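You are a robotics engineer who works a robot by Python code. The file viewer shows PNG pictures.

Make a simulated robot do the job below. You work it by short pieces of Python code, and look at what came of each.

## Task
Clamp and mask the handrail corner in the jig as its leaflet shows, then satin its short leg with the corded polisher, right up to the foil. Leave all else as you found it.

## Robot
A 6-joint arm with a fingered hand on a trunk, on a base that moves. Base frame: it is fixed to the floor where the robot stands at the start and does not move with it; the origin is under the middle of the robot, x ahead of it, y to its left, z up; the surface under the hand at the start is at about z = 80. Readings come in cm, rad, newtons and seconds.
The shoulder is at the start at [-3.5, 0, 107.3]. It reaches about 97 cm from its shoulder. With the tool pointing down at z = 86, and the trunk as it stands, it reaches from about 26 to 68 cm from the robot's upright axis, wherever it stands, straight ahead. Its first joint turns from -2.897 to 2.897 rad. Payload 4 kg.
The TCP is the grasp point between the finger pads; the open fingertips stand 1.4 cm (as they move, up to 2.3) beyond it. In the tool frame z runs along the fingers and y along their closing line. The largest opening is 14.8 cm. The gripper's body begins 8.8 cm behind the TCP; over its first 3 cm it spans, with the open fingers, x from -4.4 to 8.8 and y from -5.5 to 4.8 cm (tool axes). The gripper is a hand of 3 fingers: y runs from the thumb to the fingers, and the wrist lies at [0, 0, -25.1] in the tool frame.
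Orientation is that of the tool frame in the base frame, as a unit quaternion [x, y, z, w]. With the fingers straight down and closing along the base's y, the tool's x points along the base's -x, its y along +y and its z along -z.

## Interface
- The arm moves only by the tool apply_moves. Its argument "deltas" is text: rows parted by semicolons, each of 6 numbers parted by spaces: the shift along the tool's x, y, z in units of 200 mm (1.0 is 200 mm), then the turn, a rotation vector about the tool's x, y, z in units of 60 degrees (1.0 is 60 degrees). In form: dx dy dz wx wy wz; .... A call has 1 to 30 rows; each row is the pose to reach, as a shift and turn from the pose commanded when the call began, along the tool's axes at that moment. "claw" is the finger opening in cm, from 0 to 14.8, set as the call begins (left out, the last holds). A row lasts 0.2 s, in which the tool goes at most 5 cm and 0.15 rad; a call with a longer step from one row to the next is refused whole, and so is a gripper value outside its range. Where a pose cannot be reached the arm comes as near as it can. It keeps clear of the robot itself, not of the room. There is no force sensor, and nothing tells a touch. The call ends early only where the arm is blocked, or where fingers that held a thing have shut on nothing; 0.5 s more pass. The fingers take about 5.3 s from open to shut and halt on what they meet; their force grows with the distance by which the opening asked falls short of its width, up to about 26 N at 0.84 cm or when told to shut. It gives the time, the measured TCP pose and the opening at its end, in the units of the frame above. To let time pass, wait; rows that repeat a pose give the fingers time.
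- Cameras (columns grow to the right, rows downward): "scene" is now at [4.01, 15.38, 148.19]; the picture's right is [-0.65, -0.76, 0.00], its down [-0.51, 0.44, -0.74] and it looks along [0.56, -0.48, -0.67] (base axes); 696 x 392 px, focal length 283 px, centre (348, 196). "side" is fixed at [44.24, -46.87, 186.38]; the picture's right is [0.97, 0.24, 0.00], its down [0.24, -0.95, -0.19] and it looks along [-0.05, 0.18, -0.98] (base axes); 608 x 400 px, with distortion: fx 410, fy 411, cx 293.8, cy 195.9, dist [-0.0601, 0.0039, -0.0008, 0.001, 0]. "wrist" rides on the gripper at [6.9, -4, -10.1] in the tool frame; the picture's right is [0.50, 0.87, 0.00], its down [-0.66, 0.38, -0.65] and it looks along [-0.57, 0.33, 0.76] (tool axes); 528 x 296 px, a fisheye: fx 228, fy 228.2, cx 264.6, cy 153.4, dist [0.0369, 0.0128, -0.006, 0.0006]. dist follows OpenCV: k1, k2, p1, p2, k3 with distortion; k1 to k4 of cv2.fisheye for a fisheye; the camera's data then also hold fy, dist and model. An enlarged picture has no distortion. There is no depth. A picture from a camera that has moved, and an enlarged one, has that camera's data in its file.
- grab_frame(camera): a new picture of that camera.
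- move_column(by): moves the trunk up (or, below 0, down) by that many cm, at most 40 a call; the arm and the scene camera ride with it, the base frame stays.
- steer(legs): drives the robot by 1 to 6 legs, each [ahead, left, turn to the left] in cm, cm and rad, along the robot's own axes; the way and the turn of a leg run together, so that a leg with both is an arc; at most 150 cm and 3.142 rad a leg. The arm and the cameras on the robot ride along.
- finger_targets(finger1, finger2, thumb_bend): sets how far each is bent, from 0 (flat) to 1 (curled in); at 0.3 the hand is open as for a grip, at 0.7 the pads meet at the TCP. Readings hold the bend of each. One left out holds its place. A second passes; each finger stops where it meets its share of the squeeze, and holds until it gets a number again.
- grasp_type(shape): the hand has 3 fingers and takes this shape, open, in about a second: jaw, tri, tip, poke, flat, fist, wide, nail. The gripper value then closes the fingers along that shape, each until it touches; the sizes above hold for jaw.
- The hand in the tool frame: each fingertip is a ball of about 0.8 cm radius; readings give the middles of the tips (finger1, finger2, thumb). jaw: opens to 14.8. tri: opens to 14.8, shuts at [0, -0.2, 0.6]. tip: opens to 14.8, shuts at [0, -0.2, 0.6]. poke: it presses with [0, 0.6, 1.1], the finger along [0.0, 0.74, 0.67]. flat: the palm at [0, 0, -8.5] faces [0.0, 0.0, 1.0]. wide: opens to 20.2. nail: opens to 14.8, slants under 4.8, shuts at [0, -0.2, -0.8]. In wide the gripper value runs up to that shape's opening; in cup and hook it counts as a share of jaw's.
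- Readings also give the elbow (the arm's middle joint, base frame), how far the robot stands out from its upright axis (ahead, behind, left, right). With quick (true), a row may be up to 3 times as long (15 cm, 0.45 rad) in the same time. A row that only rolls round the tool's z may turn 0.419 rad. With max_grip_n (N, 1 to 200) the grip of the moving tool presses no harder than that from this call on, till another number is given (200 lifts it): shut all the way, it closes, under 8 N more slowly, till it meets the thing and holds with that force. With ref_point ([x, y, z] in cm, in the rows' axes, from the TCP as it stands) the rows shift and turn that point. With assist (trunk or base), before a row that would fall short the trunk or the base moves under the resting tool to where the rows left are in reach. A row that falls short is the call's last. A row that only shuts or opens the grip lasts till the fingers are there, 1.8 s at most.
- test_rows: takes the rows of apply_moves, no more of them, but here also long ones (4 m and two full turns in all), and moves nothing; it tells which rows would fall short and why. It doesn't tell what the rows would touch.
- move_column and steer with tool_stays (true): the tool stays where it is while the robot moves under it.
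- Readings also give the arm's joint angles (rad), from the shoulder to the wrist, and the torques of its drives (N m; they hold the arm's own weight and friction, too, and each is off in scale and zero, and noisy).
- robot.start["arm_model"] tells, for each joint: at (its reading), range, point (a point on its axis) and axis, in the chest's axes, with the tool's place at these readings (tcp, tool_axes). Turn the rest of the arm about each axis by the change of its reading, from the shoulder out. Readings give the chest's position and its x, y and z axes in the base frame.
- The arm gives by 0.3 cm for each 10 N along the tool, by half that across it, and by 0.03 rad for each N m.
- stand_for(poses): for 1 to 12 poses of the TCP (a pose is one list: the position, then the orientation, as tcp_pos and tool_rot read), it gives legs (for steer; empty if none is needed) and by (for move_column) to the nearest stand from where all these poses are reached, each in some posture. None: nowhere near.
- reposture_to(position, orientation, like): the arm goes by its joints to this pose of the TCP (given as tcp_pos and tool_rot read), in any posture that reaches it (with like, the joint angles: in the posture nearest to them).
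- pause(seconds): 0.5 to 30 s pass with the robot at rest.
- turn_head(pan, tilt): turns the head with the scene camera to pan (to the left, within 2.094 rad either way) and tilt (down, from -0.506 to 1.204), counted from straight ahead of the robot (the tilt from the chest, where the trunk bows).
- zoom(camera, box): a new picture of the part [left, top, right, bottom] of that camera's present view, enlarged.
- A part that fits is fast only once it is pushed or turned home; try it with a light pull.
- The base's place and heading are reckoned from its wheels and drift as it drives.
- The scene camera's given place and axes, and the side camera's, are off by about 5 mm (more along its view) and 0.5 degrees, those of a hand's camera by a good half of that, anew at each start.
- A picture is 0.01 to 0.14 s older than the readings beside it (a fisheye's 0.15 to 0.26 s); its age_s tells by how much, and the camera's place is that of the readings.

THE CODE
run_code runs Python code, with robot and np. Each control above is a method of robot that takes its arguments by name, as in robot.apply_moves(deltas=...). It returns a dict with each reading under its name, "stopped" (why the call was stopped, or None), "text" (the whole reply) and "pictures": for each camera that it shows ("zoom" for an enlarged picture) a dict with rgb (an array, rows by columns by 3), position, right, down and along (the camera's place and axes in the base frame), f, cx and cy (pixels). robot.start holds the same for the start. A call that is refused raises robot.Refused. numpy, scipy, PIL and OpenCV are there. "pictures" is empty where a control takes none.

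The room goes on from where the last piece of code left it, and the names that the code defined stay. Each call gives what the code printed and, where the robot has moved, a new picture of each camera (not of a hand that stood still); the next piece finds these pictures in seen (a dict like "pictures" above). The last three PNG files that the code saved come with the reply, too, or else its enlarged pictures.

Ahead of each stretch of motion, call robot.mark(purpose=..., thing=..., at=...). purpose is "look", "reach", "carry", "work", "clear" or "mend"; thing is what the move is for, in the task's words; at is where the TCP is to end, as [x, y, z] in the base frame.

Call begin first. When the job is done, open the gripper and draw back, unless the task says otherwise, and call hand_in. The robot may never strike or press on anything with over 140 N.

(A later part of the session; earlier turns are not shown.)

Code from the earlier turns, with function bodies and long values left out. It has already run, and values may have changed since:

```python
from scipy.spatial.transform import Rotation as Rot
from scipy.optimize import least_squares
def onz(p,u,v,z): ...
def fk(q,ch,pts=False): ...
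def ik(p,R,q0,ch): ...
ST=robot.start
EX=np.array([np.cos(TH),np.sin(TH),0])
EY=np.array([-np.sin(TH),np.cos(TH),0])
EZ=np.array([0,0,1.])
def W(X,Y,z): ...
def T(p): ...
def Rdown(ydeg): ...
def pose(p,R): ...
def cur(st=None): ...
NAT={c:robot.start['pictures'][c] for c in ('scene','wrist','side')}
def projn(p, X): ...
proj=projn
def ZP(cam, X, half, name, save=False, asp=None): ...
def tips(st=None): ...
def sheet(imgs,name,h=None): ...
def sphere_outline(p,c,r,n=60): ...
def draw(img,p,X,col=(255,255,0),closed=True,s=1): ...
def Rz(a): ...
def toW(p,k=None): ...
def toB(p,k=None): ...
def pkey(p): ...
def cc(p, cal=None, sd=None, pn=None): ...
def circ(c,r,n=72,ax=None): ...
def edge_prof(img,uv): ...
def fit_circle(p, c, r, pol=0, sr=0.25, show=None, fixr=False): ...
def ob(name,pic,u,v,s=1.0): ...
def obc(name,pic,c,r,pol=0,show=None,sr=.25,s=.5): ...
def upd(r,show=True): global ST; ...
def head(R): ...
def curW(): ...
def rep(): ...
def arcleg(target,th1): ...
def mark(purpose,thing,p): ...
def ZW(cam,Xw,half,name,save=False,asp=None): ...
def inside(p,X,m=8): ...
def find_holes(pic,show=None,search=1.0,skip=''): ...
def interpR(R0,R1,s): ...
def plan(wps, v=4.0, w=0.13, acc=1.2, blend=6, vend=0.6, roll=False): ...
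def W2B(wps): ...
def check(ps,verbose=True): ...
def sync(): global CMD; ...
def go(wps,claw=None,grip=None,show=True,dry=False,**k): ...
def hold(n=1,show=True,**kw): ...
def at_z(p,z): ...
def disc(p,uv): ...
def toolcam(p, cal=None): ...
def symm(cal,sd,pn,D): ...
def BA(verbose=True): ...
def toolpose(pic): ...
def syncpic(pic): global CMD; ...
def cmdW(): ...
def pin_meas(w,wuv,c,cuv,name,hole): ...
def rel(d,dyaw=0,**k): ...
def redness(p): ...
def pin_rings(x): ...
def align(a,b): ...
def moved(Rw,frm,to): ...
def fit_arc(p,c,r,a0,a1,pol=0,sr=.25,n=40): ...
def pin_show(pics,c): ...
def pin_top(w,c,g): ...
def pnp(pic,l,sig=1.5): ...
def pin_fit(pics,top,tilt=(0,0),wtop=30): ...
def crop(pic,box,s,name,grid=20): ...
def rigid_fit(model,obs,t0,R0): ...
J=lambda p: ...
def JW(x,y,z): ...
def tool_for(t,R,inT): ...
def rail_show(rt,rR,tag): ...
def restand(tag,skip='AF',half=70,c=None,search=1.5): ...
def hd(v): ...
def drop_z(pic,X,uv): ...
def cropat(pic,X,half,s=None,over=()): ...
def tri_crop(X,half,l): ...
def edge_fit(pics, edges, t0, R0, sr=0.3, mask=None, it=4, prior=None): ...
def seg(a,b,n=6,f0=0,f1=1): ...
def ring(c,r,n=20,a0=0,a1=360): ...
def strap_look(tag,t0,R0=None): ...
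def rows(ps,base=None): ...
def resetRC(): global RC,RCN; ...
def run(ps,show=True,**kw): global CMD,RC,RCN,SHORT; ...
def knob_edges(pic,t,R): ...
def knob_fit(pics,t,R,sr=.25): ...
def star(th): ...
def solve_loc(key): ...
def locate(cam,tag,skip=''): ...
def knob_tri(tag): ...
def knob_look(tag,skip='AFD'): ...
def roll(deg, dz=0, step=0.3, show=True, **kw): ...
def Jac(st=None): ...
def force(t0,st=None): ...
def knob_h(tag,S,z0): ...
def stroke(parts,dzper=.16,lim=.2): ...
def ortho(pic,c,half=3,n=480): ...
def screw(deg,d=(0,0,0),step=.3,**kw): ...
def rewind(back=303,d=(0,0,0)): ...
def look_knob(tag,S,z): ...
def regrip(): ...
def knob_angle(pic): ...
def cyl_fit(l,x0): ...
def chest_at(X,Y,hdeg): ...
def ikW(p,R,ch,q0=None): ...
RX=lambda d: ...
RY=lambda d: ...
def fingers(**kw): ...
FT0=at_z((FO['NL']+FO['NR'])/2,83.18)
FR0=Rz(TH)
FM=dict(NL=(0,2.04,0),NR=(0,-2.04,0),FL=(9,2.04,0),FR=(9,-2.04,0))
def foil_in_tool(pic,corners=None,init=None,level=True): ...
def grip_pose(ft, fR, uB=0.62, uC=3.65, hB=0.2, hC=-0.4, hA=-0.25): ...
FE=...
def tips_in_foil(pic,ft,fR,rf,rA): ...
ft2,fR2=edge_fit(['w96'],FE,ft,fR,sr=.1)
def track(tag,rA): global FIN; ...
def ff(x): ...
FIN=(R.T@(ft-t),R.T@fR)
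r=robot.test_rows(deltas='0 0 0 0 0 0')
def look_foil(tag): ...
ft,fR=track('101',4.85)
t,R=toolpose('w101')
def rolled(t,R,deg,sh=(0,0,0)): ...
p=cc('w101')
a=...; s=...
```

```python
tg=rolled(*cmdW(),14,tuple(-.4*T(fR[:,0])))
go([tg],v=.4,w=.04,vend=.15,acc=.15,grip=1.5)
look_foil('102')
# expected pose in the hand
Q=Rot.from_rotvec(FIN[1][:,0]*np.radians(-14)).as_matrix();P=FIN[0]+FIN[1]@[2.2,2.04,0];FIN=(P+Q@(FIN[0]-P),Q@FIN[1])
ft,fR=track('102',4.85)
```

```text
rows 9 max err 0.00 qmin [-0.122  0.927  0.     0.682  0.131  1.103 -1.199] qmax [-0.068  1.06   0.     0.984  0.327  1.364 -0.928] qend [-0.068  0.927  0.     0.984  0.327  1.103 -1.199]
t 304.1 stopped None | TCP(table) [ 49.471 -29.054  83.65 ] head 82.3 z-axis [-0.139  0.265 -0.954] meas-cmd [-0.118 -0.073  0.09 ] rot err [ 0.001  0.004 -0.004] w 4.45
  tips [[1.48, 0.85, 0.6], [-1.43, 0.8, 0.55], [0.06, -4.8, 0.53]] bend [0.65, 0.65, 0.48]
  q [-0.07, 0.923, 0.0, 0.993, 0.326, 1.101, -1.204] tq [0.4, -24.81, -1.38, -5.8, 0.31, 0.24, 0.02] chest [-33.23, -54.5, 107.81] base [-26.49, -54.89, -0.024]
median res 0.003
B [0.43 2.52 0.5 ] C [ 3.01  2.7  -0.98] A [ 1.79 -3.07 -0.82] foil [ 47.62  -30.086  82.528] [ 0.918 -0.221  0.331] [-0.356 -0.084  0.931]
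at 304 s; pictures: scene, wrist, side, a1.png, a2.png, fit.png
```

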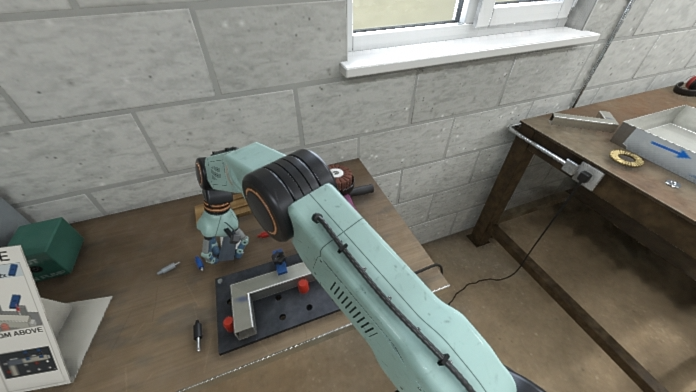

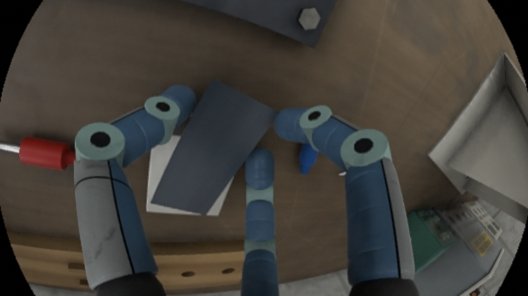

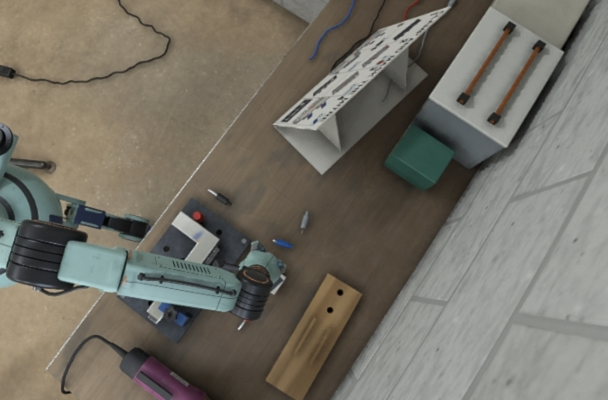

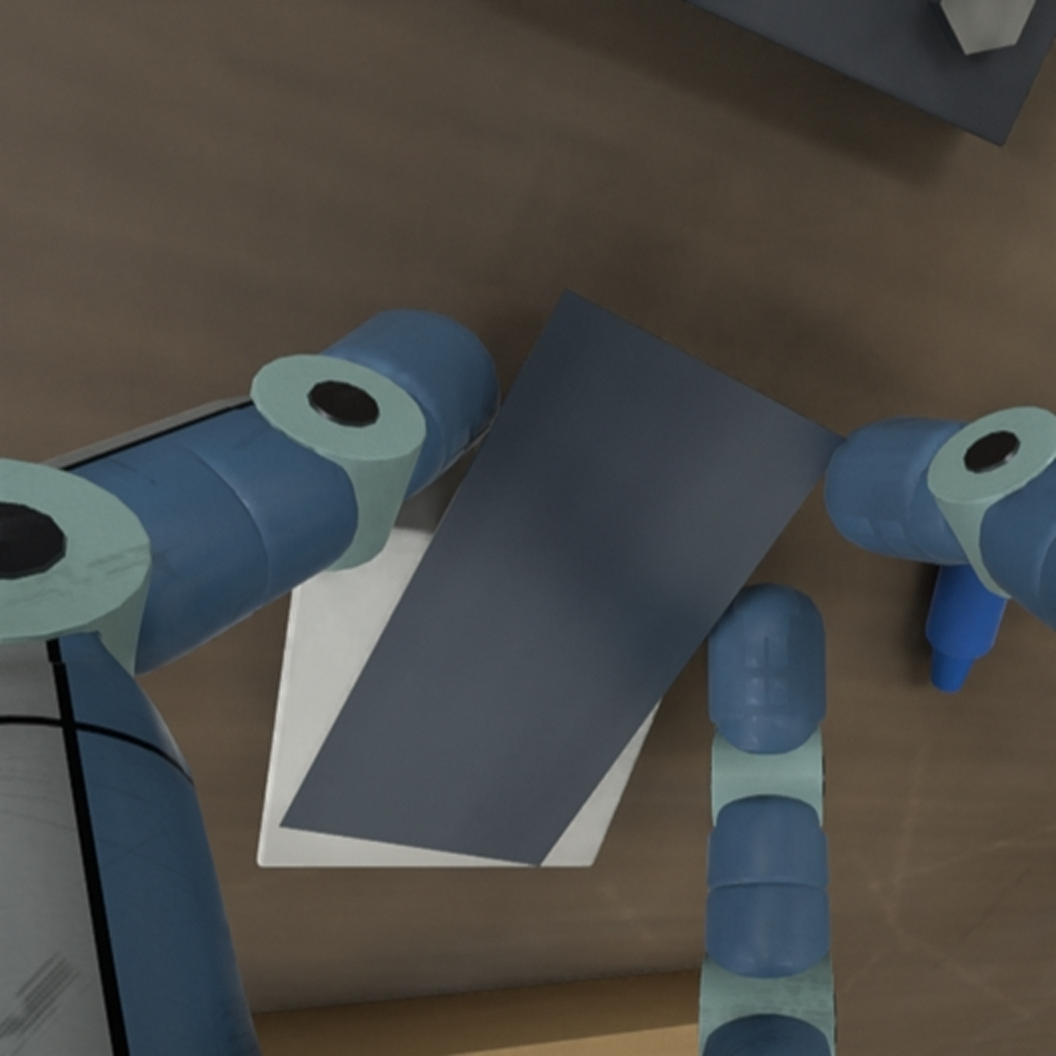

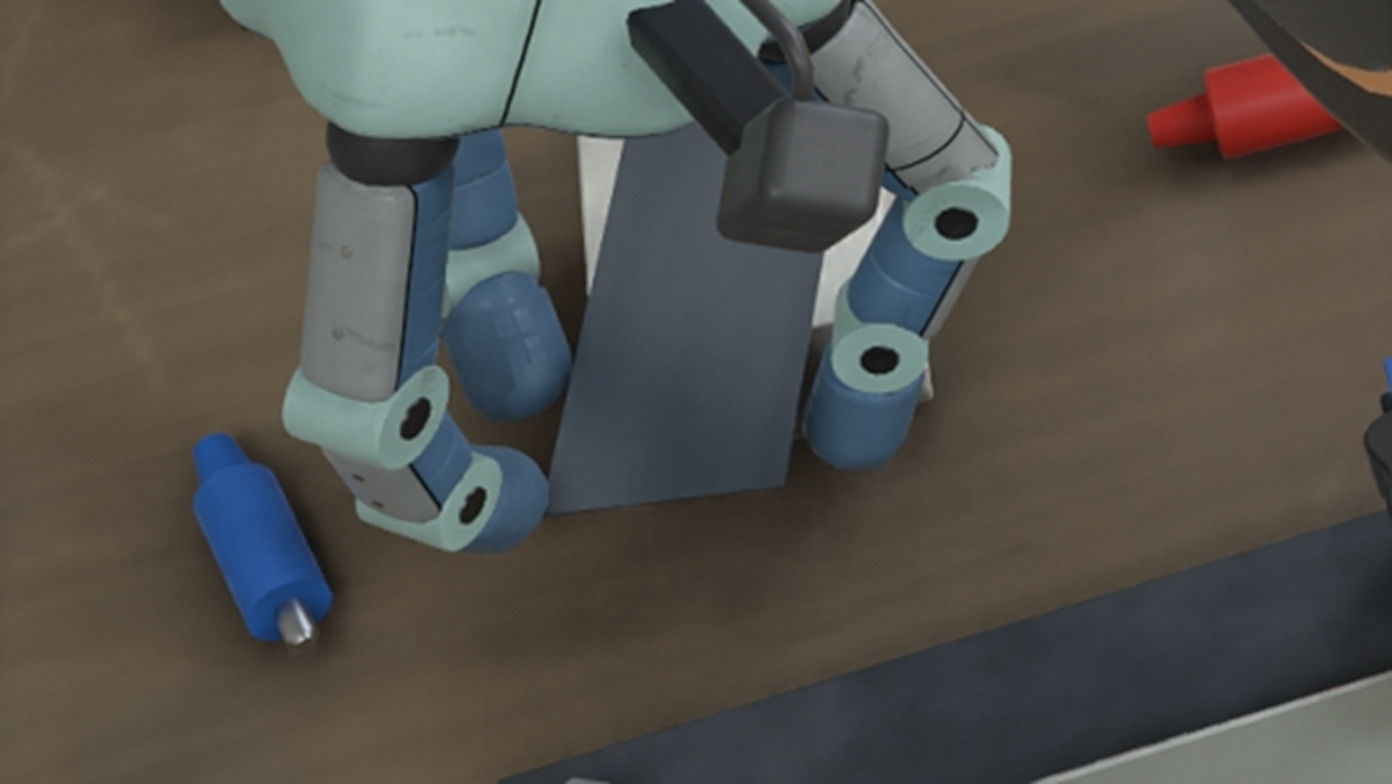

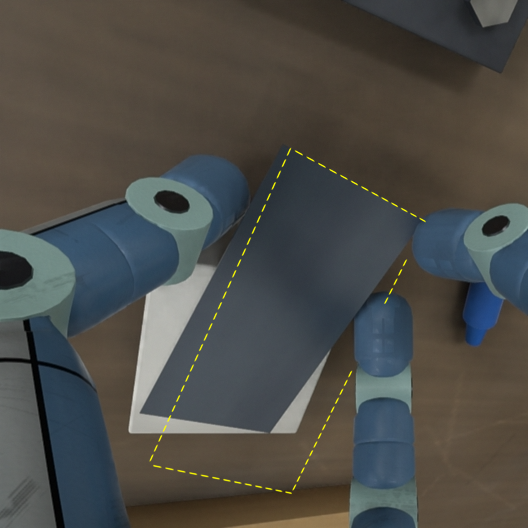

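```python
def fit_foil(tag,corners,rA,level=False):
    global FIN
    ft,fR=foil_in_tool('w'+tag,{k:(u/2,v/2) for k,(u,v) in corners.items()},(toolpose('w'+tag)[0]+toolpose('w'+tag)[1]@FIN[0],toolpose('w'+tag)[1]@FIN[1]) if not level else (FT0,FR0),level=level)
    tips_in_foil('w'+tag,ft,fR,1.72,rA);t,R=toolpose('w'+tag);FIN=(R.T@(ft-t),R.T@fR)
    E=[(a,b) for a,b in FE if not (a[1]>2 and b[1]>2 and (a[0]<1 or 2.6<a[0]<4.8))]
    ft,fR=edge_fit(['w'+tag],E,ft,fR,sr=.1);FIN=(R.T@(ft-t),R.T@fR);tips_in_foil('w'+tag,ft,fR,1.72,rA);print({k:T(ft+fR@v).round(2).tolist() for k,v in FM.items()},'tcp',T(t));return ft,fR
ft,fR=fit_foil('102',{'NR':(567,290),'NL':(846,438),'FL':(539,866),'FR':(279,826)},4.85,level=True)
p=cc('w102');print('block',[T(onz(p,*uv,ft[2]-.08)).round(2) for uv in [(200,264),(215,266),(129,432),(297,432),(329,351)]])
```

```text
res [-0.  -0.4 -0.1  0.4 -0.1 -0.4  0.2  0.3  0.  -0. ]
in tool {'NL': [1.94, 0.05, 0.63], 'NR': [2.44, -3.89, -0.3], 'FL': [-6.86, -0.66, -1.09], 'FR': [-6.36, -4.6, -2.02]}
B [0.39 2.87 0.19] C [ 3.3   3.23 -0.31] A [ 2.29 -2.47 -1.47] foil [ 47.307 -30.494  83.347] [ 0.977 -0.214  0.   ] [-0. -0.  1.]
median res 0.003
B [0.42 2.91 0.05] C [ 3.34  3.26 -0.43] A [ 2.32 -2.45 -1.54] foil [ 47.273 -30.532  83.46 ] [ 0.977 -0.211 -0.009] [ 0.007 -0.011  1.   ]
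{'NL': [47.7, -28.54, 83.48], 'NR': [46.84, -32.53, 83.44], 'FL': [56.5, -30.44, 83.4], 'FR': [55.64, -34.42, 83.36]} tcp [ 49.732 -28.894  83.61 ]
block [array([ 50.21, -33.64,  83.38]), array([ 50.2 , -33.3 ,  83.38]), array([ 56.46, -34.62,  83.38]), array([ 56.46, -29.49,  83.38]), array([ 52.61, -29.57,  83.38])]
at 304 s; pictures: fit.png
```

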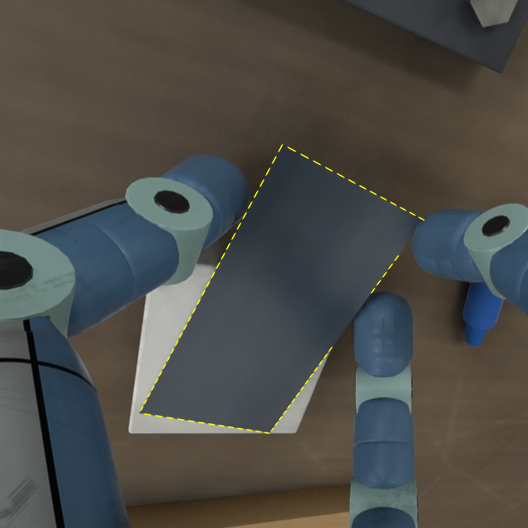

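```python
def link_axis(i,r):
    sl=np.radians(13+(4.8-r)*8.4);d=[np.array([.866,.5]),np.array([-.866,.5]),np.array([0,-1.])][i];return np.r_[d*np.sin(sl),-np.cos(sl)]
def contacts(t,R,ft,fR,rA,dz=-.2):
    out=[]
    for i,(c,r,sg) in enumerate([([1.48,.86,.6+dz],1.72,1),([-1.5,.76,.6+dz],1.72,1),([0,-rA,.6+dz],rA,-1)]):
        a=fR.T@(t+R@c-ft)+[0,0,.035];d=fR.T@R@link_axis(i,r);e=np.array([sg*2.04-a[1],-a[2]]);L=np.linalg.norm(d[1:]);dd=d[1:]/L;s=max(e@dd,0);n=e-s*dd
        out.append((a[0]+d[0]*s/L,np.linalg.norm(n)-.78,np.degrees(np.arctan2(n[1],-sg*n[0])),s/L))
    return np.array(out)   # u, gap, slant, distance up the link
def design(ft,fR,pitch,roll,uB=.6,slB=-30):
    def pose(x):
        R=fR@Rot.from_euler('xyz',[roll,pitch,x[3]],degrees=True).as_matrix()@np.diag([-1,1,-1.]);return ft+fR@x[:3],R
    def f(x):
        c=contacts(*pose(x),ft,fR,x[4]);return [c[0,0]-uB,(c[0,2]-slB)/50,*c[:,1]]
    s=least_squares(f,[2,2,.4,0,4.5]);return (*pose(s.x),s.x[4])
t,R=toolpose('w102');print('now',contacts(t,R,ft,fR,4.85).round(2))
farp=ft+fR[:,0]*9;farp[2]=83.42;fR1=Rz(np.radians(-15.5))@np.c_[EX,EY,EZ];ft1=farp-fR1[:,0]*9
for pitch,roll in [(16,6),(18,8),(20,8),(20,11),(22,10),(24,12)]:
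    t2,R2,rA=design(ft1,fR1,pitch,roll);print(pitch,roll,'rA %.2f'%rA,T(t2),head(R2));print(contacts(t2,R2,ft1,fR1,rA).round(2).tolist())
    A=t2+R2@[0,-rA,.4];ax=R2@link_axis(2,rA);print('  C',T(t2+R2@[-1.5,.76,.4]),'A at top',T(A+ax*(83.4-A[2])/ax[2]))
    go([(cmdW()[0]+t2-t,R2@R.T@cmdW()[1])],dry=True,v=.4,w=.04)
print({k:v for k,v in ST.items() if 'stand' in k or 'out' in k})
```

```text
now [[  0.47   0.08 -16.06   0.  ]
 [  3.4    0.33  13.51   0.  ]
 [  2.56   0.21  25.66   1.04]]
16 6 rA 4.58 [ 49.952 -28.799  83.663] 74.5777244468379
[[0.6, 0.0, -30.0, 0.0], [3.64, 0.0, 22.02, 0.24], [2.11, -0.0, 21.14, 0.32]]
  C [ 51.457 -28.347  82.944] A at top [ 48.75  -33.391  83.4  ]
rows 6 max err 0.00 qmin [-0.086  0.948  0.     0.649  0.244  1.146 -1.154] qmax [-0.072  1.086  0.     0.939  0.309  1.395 -0.947] qend [-0.086  1.086  0.     0.649  0.244  1.395 -0.947]
18 8 rA 4.48 [ 49.923 -28.818  83.581] 73.16604073247323
[[0.6, 0.0, -30.0, 0.0], [3.78, 0.0, 19.74, 0.46], [2.03, -0.0, 24.48, 0.52]]
  C [ 51.418 -28.366  82.841] A at top [ 48.691 -33.398  83.4  ]
rows 6 max err 0.00 qmin [-0.069  0.95   0.     0.65   0.296  1.148 -1.158] qmax [-0.068  1.092  0.     0.938  0.318  1.399 -0.96 ] qend [-0.068  1.092  0.     0.65   0.296  1.399 -0.96 ]
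20 8 rA 4.44 [ 49.9   -28.831  83.529] 72.18772504374964
[[0.6, 0.0, -30.0, 0.0], [3.91, 0.0, 19.78, 0.65], [1.95, -0.0, 25.28, 0.55]]
  C [ 51.375 -28.391  82.743] A at top [ 48.626 -33.386  83.4  ]
rows 7 max err 0.00 qmin [-0.068  0.95   0.     0.577  0.314  1.148 -1.163] qmax [-0.06   1.131  0.     0.938  0.322  1.458 -0.944] qend [-0.06   1.131  0.     0.577  0.316  1.458 -0.944]
20 11 rA 4.32 [ 49.892 -28.829  83.484] 71.63621143461826
[[0.6, 0.0, -30.0, 0.0], [3.97, -0.0, 16.33, 0.73], [1.98, -0.0, 29.3, 0.8]]
  C [ 51.381 -28.367  82.738] A at top [ 48.665 -33.431  83.4  ]
rows 7 max err 0.00 qmin [-0.065  0.948  0.     0.681  0.33   1.143 -1.169] qmax [-0.046  1.085  0.     0.944  0.361  1.381 -0.991] qend [-0.046  1.085  0.     0.681  0.361  1.381 -0.991]
22 10 rA 4.32 [ 49.87  -28.841  83.447] 70.86210630586363
[[0.6, 0.0, -30.0, 0.0], [4.1, -0.0, 17.5, 0.91], [1.9, 0.0, 28.8, 0.75]]
  C [ 51.333 -28.394  82.643] A at top [ 48.596 -33.407  83.4  ]
rows 7 max err 0.00 qmin [-0.065  0.951  0.     0.577  0.329  1.151 -1.166] qmax [-0.043  1.139  0.     0.937  0.366  1.463 -0.957] qend [-0.043  1.139  0.     0.577  0.366  1.463 -0.957]
24 12 rA 4.19 [ 49.841 -28.844  83.367] 69.59251753704073
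[[0.6, 0.0, -30.0, 0.0], [4.31, -0.0, 15.24, 1.19], [1.86, -0.0, 32.44, 0.95]]
  C [ 51.291 -28.387  82.544] A at top [ 48.584 -33.441  83.4  ]
rows 8 max err 0.00 qmin [-0.063  0.95   0.     0.573  0.336  1.147 -1.174] qmax [-0.027  1.148  0.     0.941  0.414  1.471 -0.971] qend [-0.027  1.148  0.     0.573  0.414  1.471 -0.971]
{"joints allow a turn about the tool's z of": [4.189, -1.745], 'stands out': [68.4, 30.2, 36.2, 26.0]}
at 304 s; pictures: none, as the robot has not moved
```

```python
t2,R2,rA=design(ft1,fR1,20,8,uB=.72);print(rA)
go([(cmdW()[0]+t2-t,R2@R.T@cmdW()[1])],v=.4,w=.05,vend=.2,acc=.2)
look_foil('103')
tt,RR=toolpose('w103');FIN=(RR.T@(ft-tt),RR.T@fR);ft,fR=track('103',4.85);print(contacts(tt,RR,ft,fR,4.85).round(2),T(tt),T(t2))
```

```text
4.4365887290714285
rows 7 max err 0.00 qmin [-0.068  0.943  0.     0.563  0.314  1.133 -1.175] qmax [-0.059  1.138  0.     0.953  0.323  1.465 -0.943] qend [-0.059  1.138  0.     0.563  0.316  1.465 -0.943]
t 305.8 stopped None | TCP(table) [ 49.714 -28.961  83.46 ] head 72.1 z-axis [-0.29   0.225 -0.93 ] meas-cmd [-0.159 -0.012 -0.018] rot err [-0.     0.002 -0.003] w 4.45
  tips [[1.48, 0.85, 0.6], [-1.43, 0.8, 0.55], [0.06, -4.8, 0.53]] bend [0.65, 0.65, 0.48]
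  q [-0.059, 1.121, 0.0, 0.6, 0.319, 1.449, -0.953] tq [1.47, -26.2, -1.45, -5.78, 0.51, 0.33, 0.05] chest [-33.23, -54.5, 107.81] base [-26.49, -54.89, -0.024]
median res 0.003
B [0.71 3.13 0.1 ] C [ 3.53  3.02 -0.87] A [ 1.64 -2.57 -1.13] foil [ 47.233 -30.468  83.519] [ 0.974 -0.224 -0.021] [ 0.019 -0.009  1.   ]
[[  0.79   0.32 -15.14   0.  ]
 [  4.14   0.23  16.09   0.7 ]
 [  1.9    0.1   22.31   0.69]] [ 49.891 -28.892  83.513] [ 50.015 -28.863  83.529]
at 306 s; pictures: scene, wrist, side, a1.png, a2.png, fit.png
```

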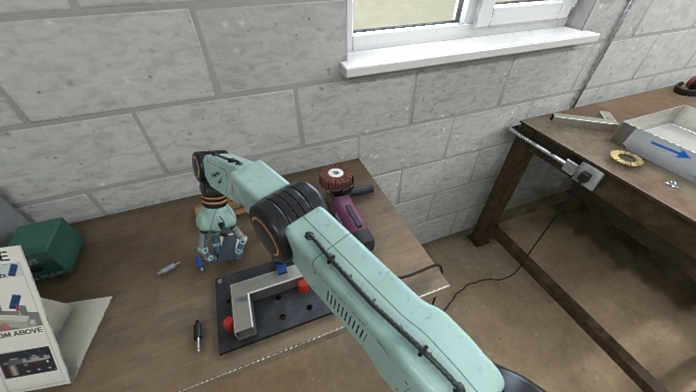

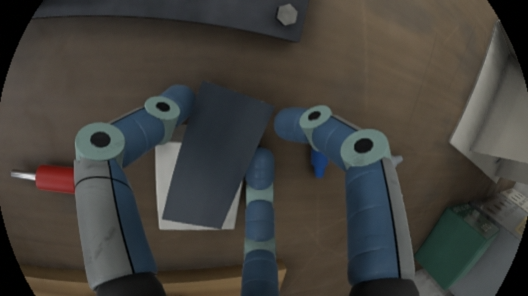

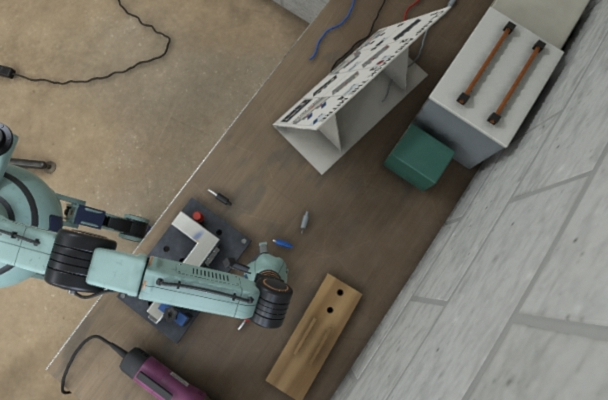

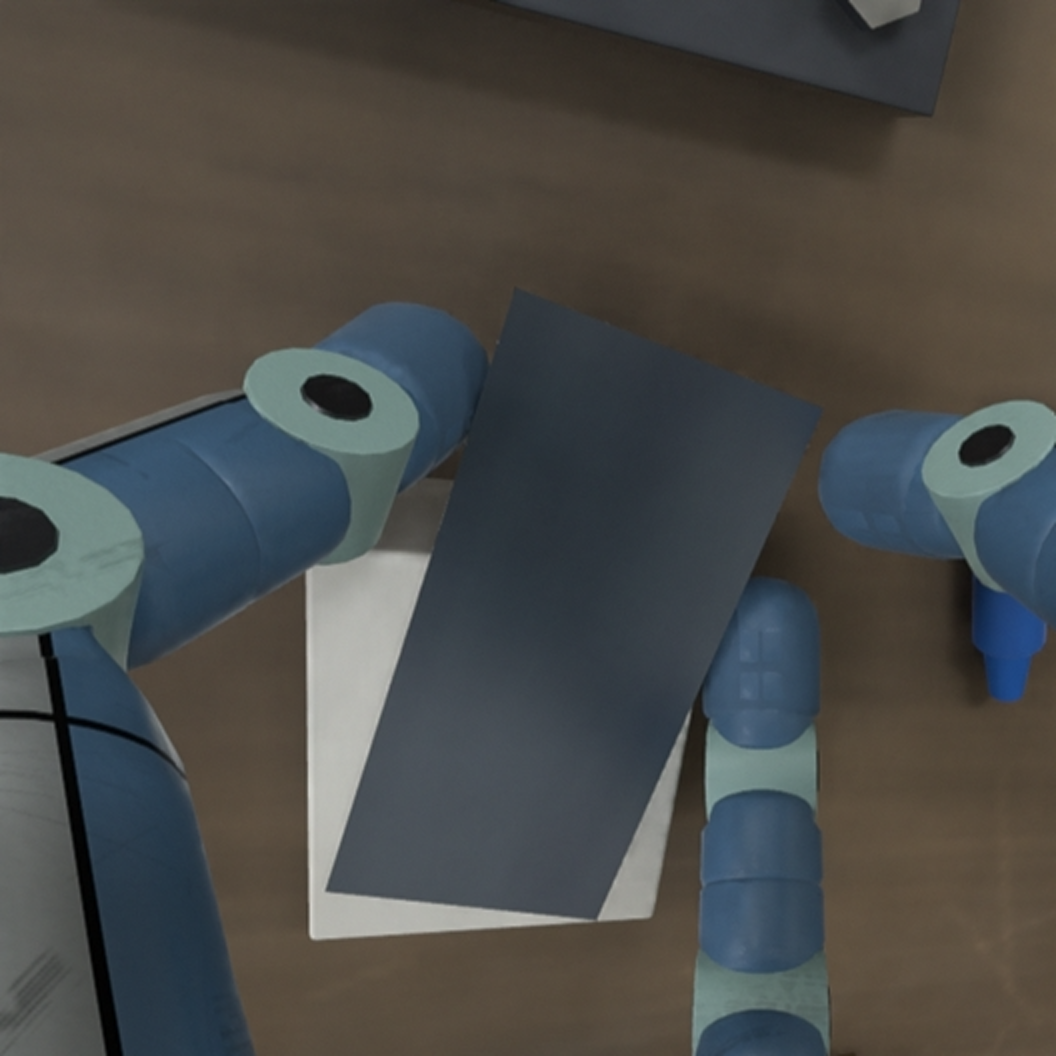

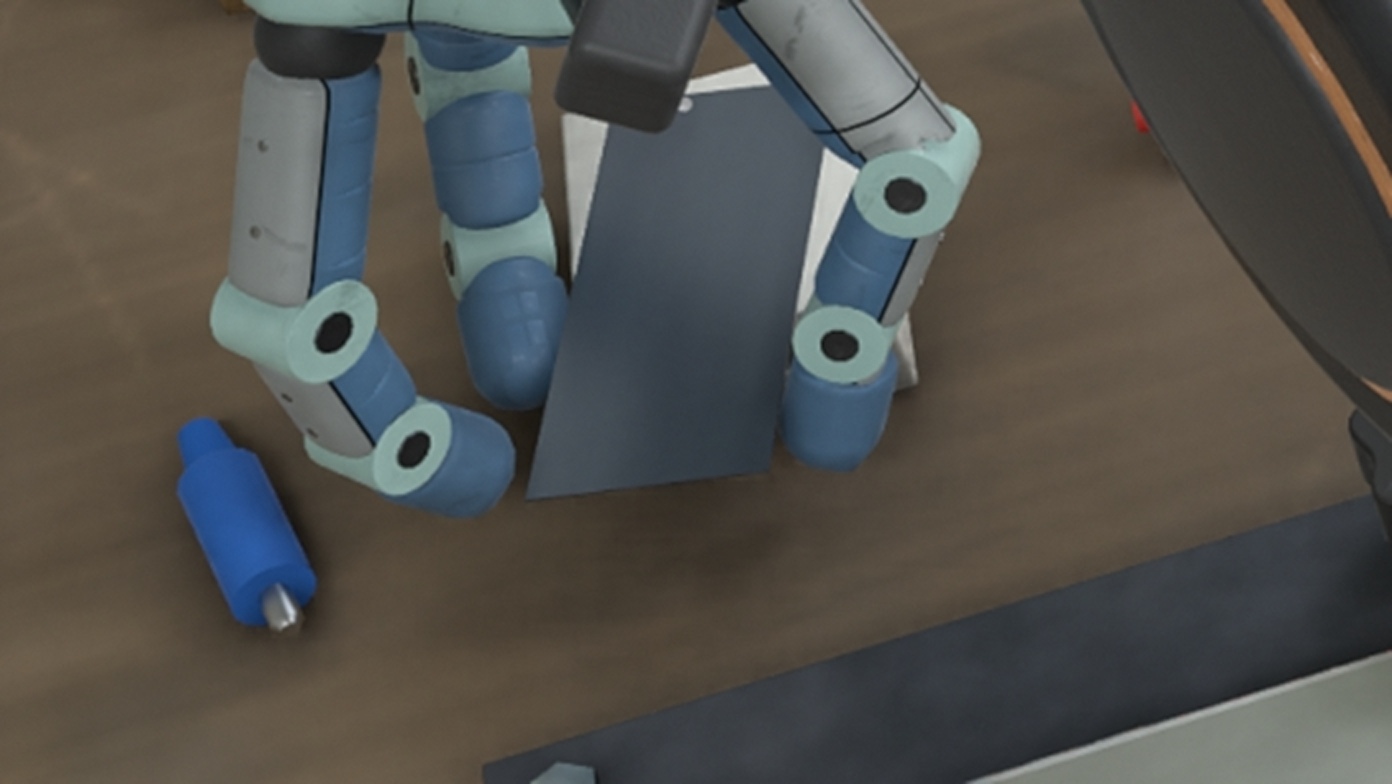

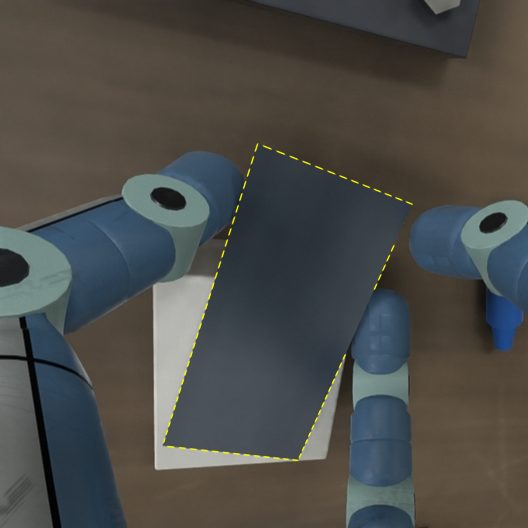

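```python
fingers(thumb_bend=.509)
look_foil('104')
tt,RR=toolpose('w104');ft,fR=track('104',-ST['fingertips'][2][1]);print(contacts(tt,RR,ft,fR,-ST['fingertips'][2][1]).round(2))
```

```text
t 306.7 stopped None | TCP(table) [ 49.714 -28.961  83.44 ] head 72.2 z-axis [-0.29   0.226 -0.93 ] meas-cmd [-0.159 -0.012 -0.038] rot err [-0.002  0.003 -0.006] w 4.15
  tips [[1.48, 0.85, 0.6], [-1.43, 0.8, 0.55], [-0.01, -4.48, 0.61]] bend [0.65, 0.65, 0.5]
  q [-0.059, 1.121, 0.0, 0.6, 0.321, 1.449, -0.953] tq [1.33, -26.68, -1.64, -6.0, 0.49, 0.33, -0.02] chest [-33.23, -54.49, 107.81] base [-26.49, -54.89, -0.024]
median res 0.003
B [0.64 2.9  0.14] C [ 3.45  2.83 -0.85] A [ 1.68 -2.42 -1.03] foil [ 47.309 -30.232  83.451] [ 0.97  -0.241 -0.012] [ 0.01  -0.012  1.   ]
[[  0.71   0.11 -21.44   0.  ]
 [  4.08   0.06  17.82   0.72]
 [  1.93  -0.06  25.01   0.62]]
at 307 s; pictures: scene, wrist, side, a1.png, a2.png, fit.png
```

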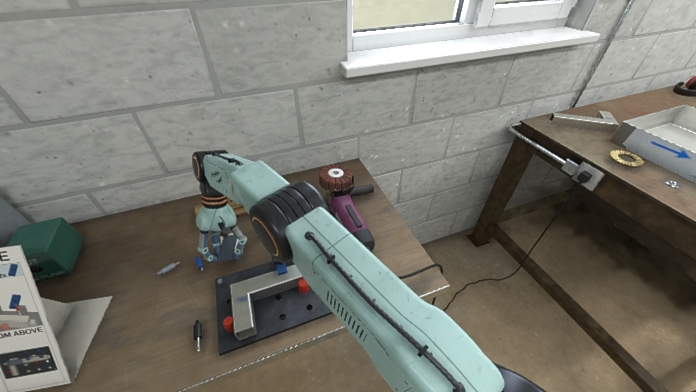

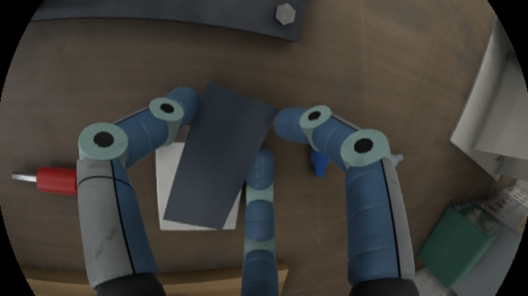

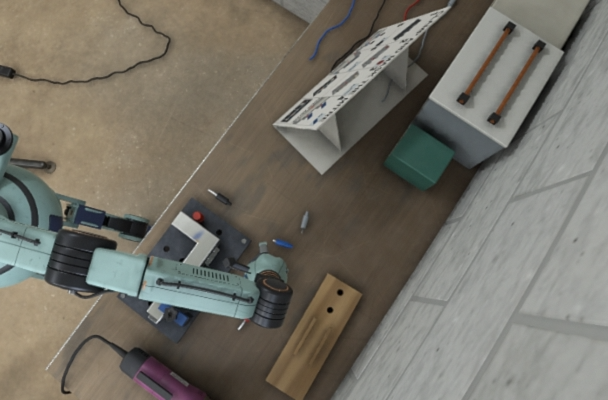

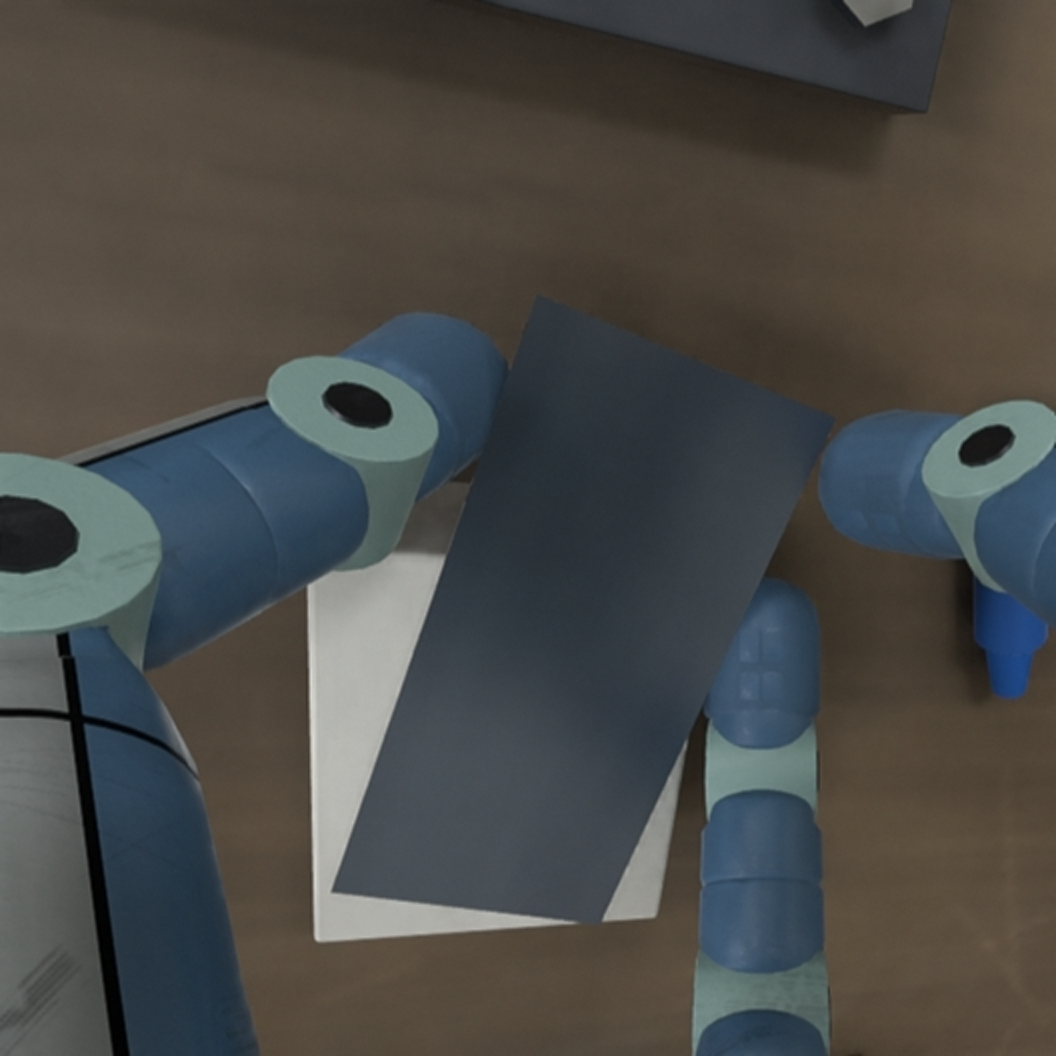

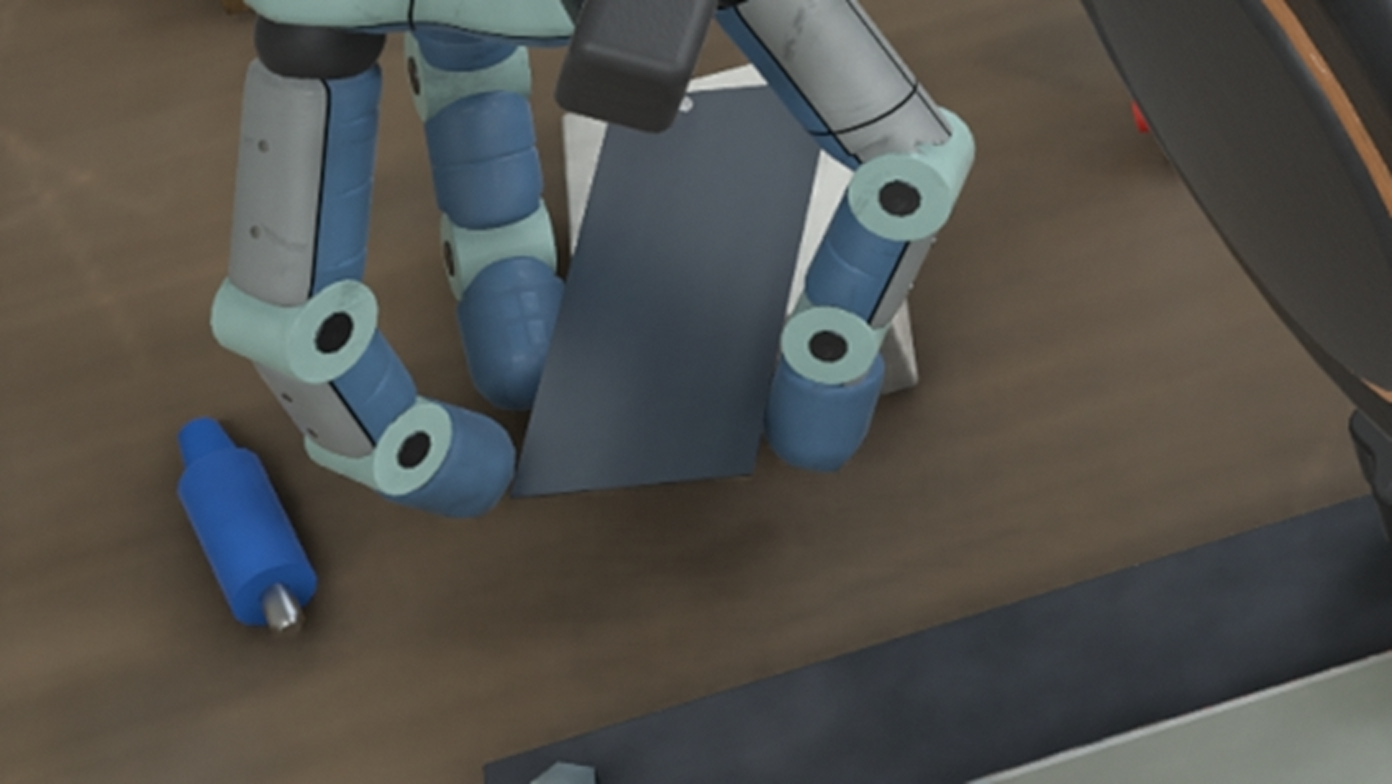

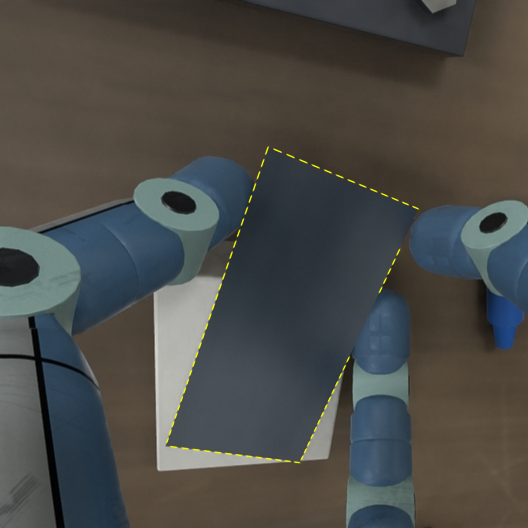

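```python
def look2(tag):
    global ft,fR,tt,RR
    look_foil(tag);tt,RR=toolpose('w'+tag);rA=-ST['fingertips'][2][1];ft,fR=track(tag,rA);print(contacts(tt,RR,ft,fR,rA).round(2).tolist());print({k:T(ft+fR@v).round(2).tolist() for k,v in FM.items()},'tcp',T(tt))
fingers(thumb_bend=.517)
look2('105')
```

```text
t 307.6 stopped None | TCP(table) [ 49.714 -28.961  83.44 ] head 72.2 z-axis [-0.29   0.226 -0.93 ] meas-cmd [-0.159 -0.012 -0.038] rot err [-0.002  0.003 -0.006] w 3.98
  tips [[1.48, 0.85, 0.6], [-1.43, 0.8, 0.55], [0.07, -4.45, 0.57]] bend [0.65, 0.65, 0.51]
  q [-0.059, 1.121, 0.0, 0.6, 0.321, 1.449, -0.955] tq [1.05, -26.55, -1.49, -5.89, 0.5, 0.36, -0.03] chest [-33.22, -54.49, 107.81] base [-26.49, -54.89, -0.024]
median res 0.003
B [0.57 2.75 0.16] C [ 3.38  2.75 -0.83] A [ 1.7  -2.5  -1.08] foil [ 47.37  -30.098  83.459] [ 0.966 -0.258 -0.011] [0.012 0.002 1.   ]
[[0.64, -0.01, -26.81, 0.0], [4.01, -0.02, 18.24, 0.72], [1.96, 0.05, 25.8, 0.62]]
{'NL': [47.9, -28.13, 83.45], 'NR': [46.84, -32.07, 83.47], 'FL': [56.59, -30.45, 83.35], 'FR': [55.54, -34.39, 83.37]} tcp [ 49.893 -28.895  83.495]
at 308 s; pictures: scene, wrist, side, a1.png, a2.png, fit.png
```

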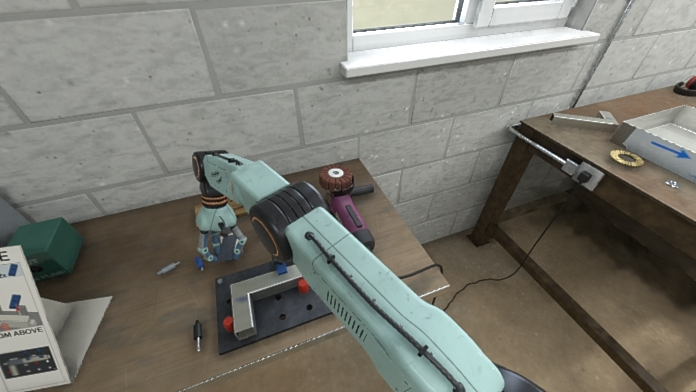

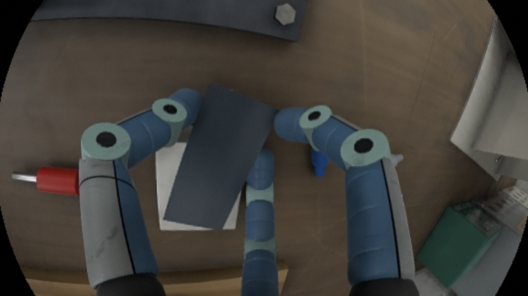

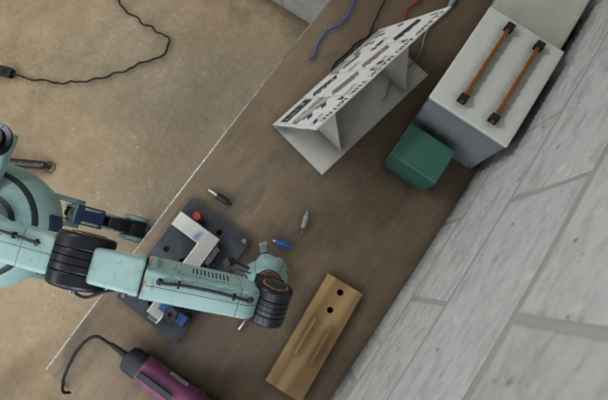

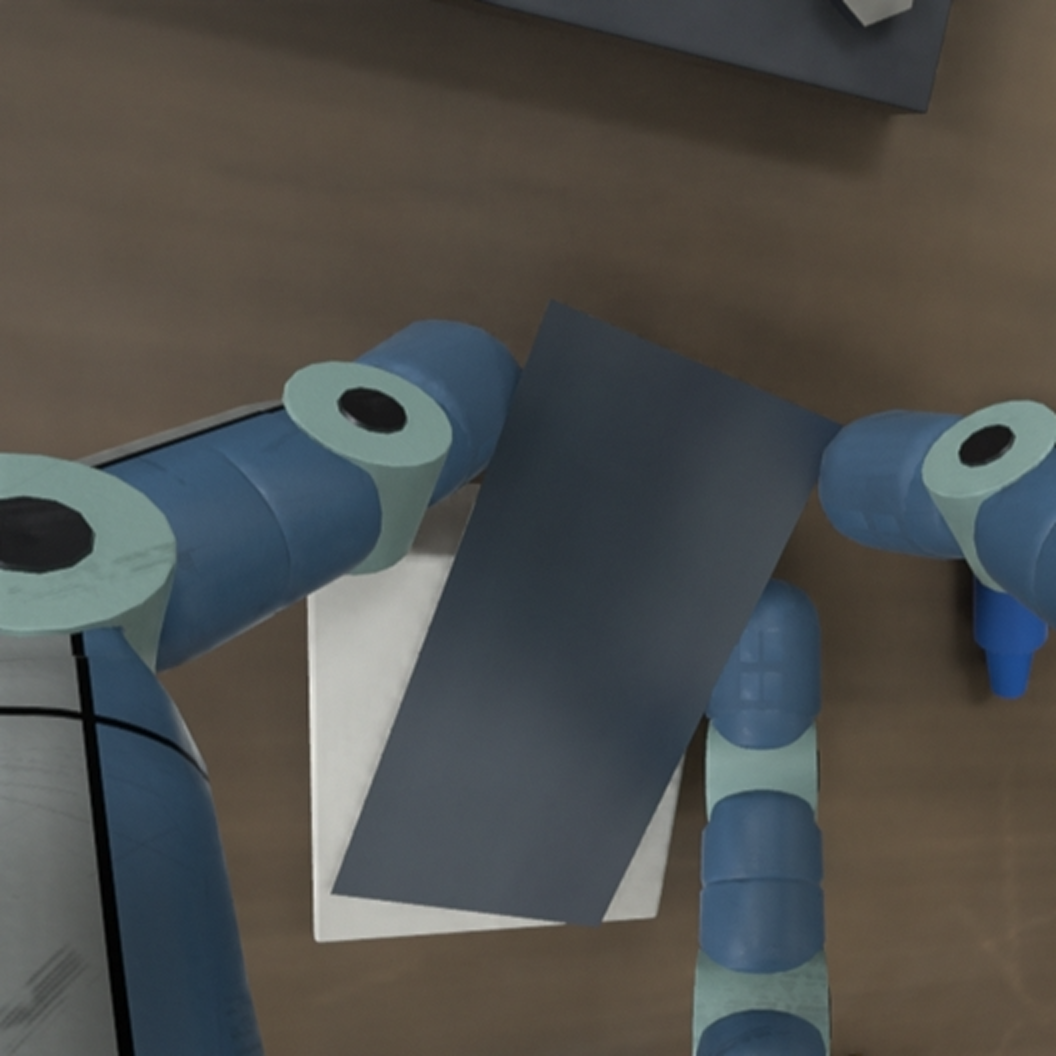

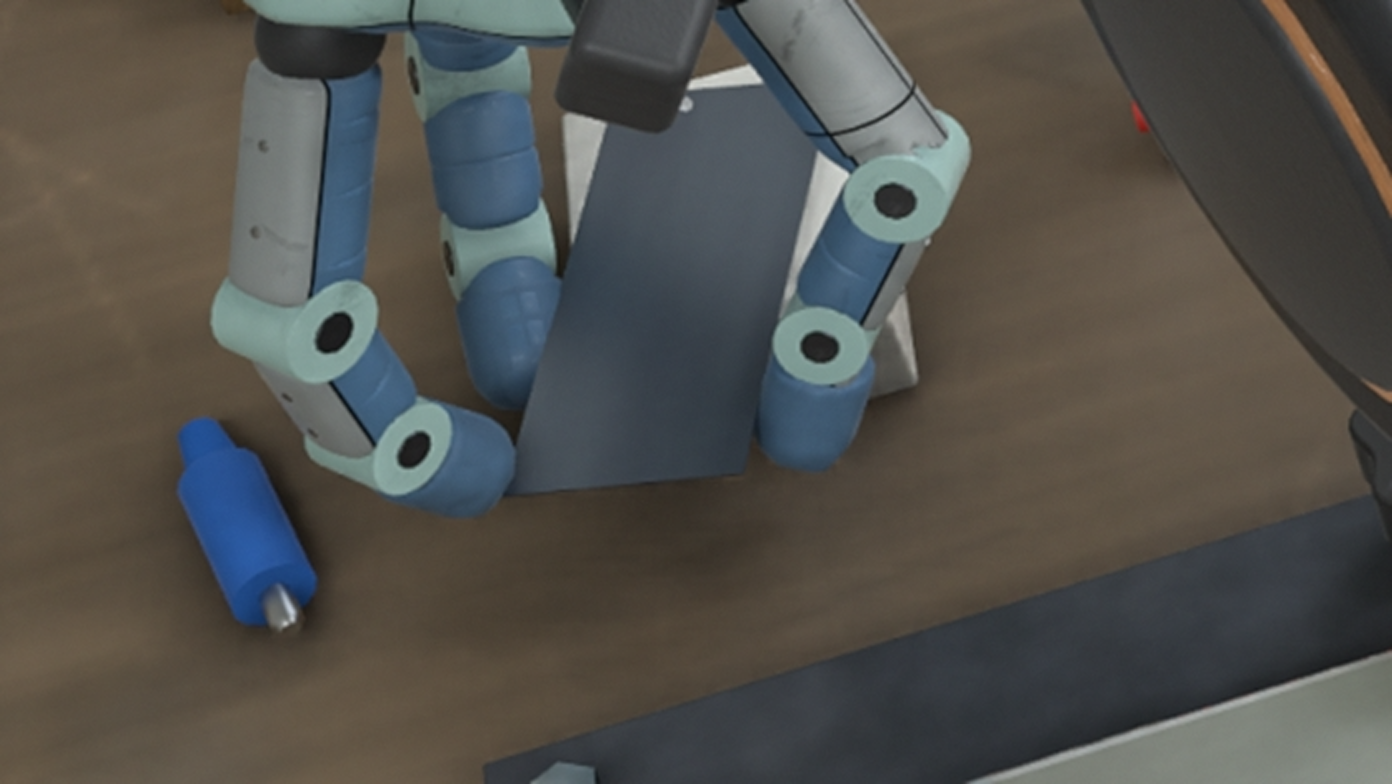

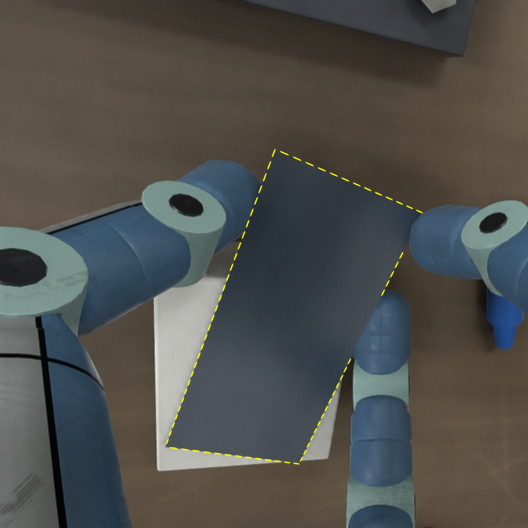

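```python
fingers(thumb_bend=.523)
look2('106')
```

```text
t 308.5 stopped None | TCP(table) [ 49.714 -28.961  83.44 ] head 72.2 z-axis [-0.29   0.226 -0.93 ] meas-cmd [-0.159 -0.012 -0.038] rot err [-0.002  0.003 -0.006] w 3.83
  tips [[1.48, 0.85, 0.6], [-1.43, 0.8, 0.55], [-0.01, -4.21, 0.57]] bend [0.65, 0.65, 0.52]
  q [-0.059, 1.121, 0.0, 0.6, 0.321, 1.449, -0.955] tq [1.01, -26.65, -1.4, -6.11, 0.48, 0.36, 0.0] chest [-33.22, -54.49, 107.81] base [-26.49, -54.89, -0.024]
median res 0.003
B [0.54 2.64 0.34] C [ 3.3   2.76 -0.79] A [ 1.74 -2.28 -1.18] foil [ 47.376 -29.981  83.396] [ 0.959 -0.28   0.037] [-0.019  0.065  0.998]
[[0.62, -0.02, -42.43, 0.0], [3.95, -0.03, 18.08, 0.71], [2.08, -0.03, 30.93, 0.77]]
{'NL': [47.95, -28.03, 83.28], 'NR': [46.8, -31.94, 83.51], 'FL': [56.59, -30.54, 83.61], 'FR': [55.44, -34.45, 83.84]} tcp [ 49.893 -28.895  83.495]
at 309 s; pictures: scene, wrist, side, a1.png, a2.png, fit.png
```

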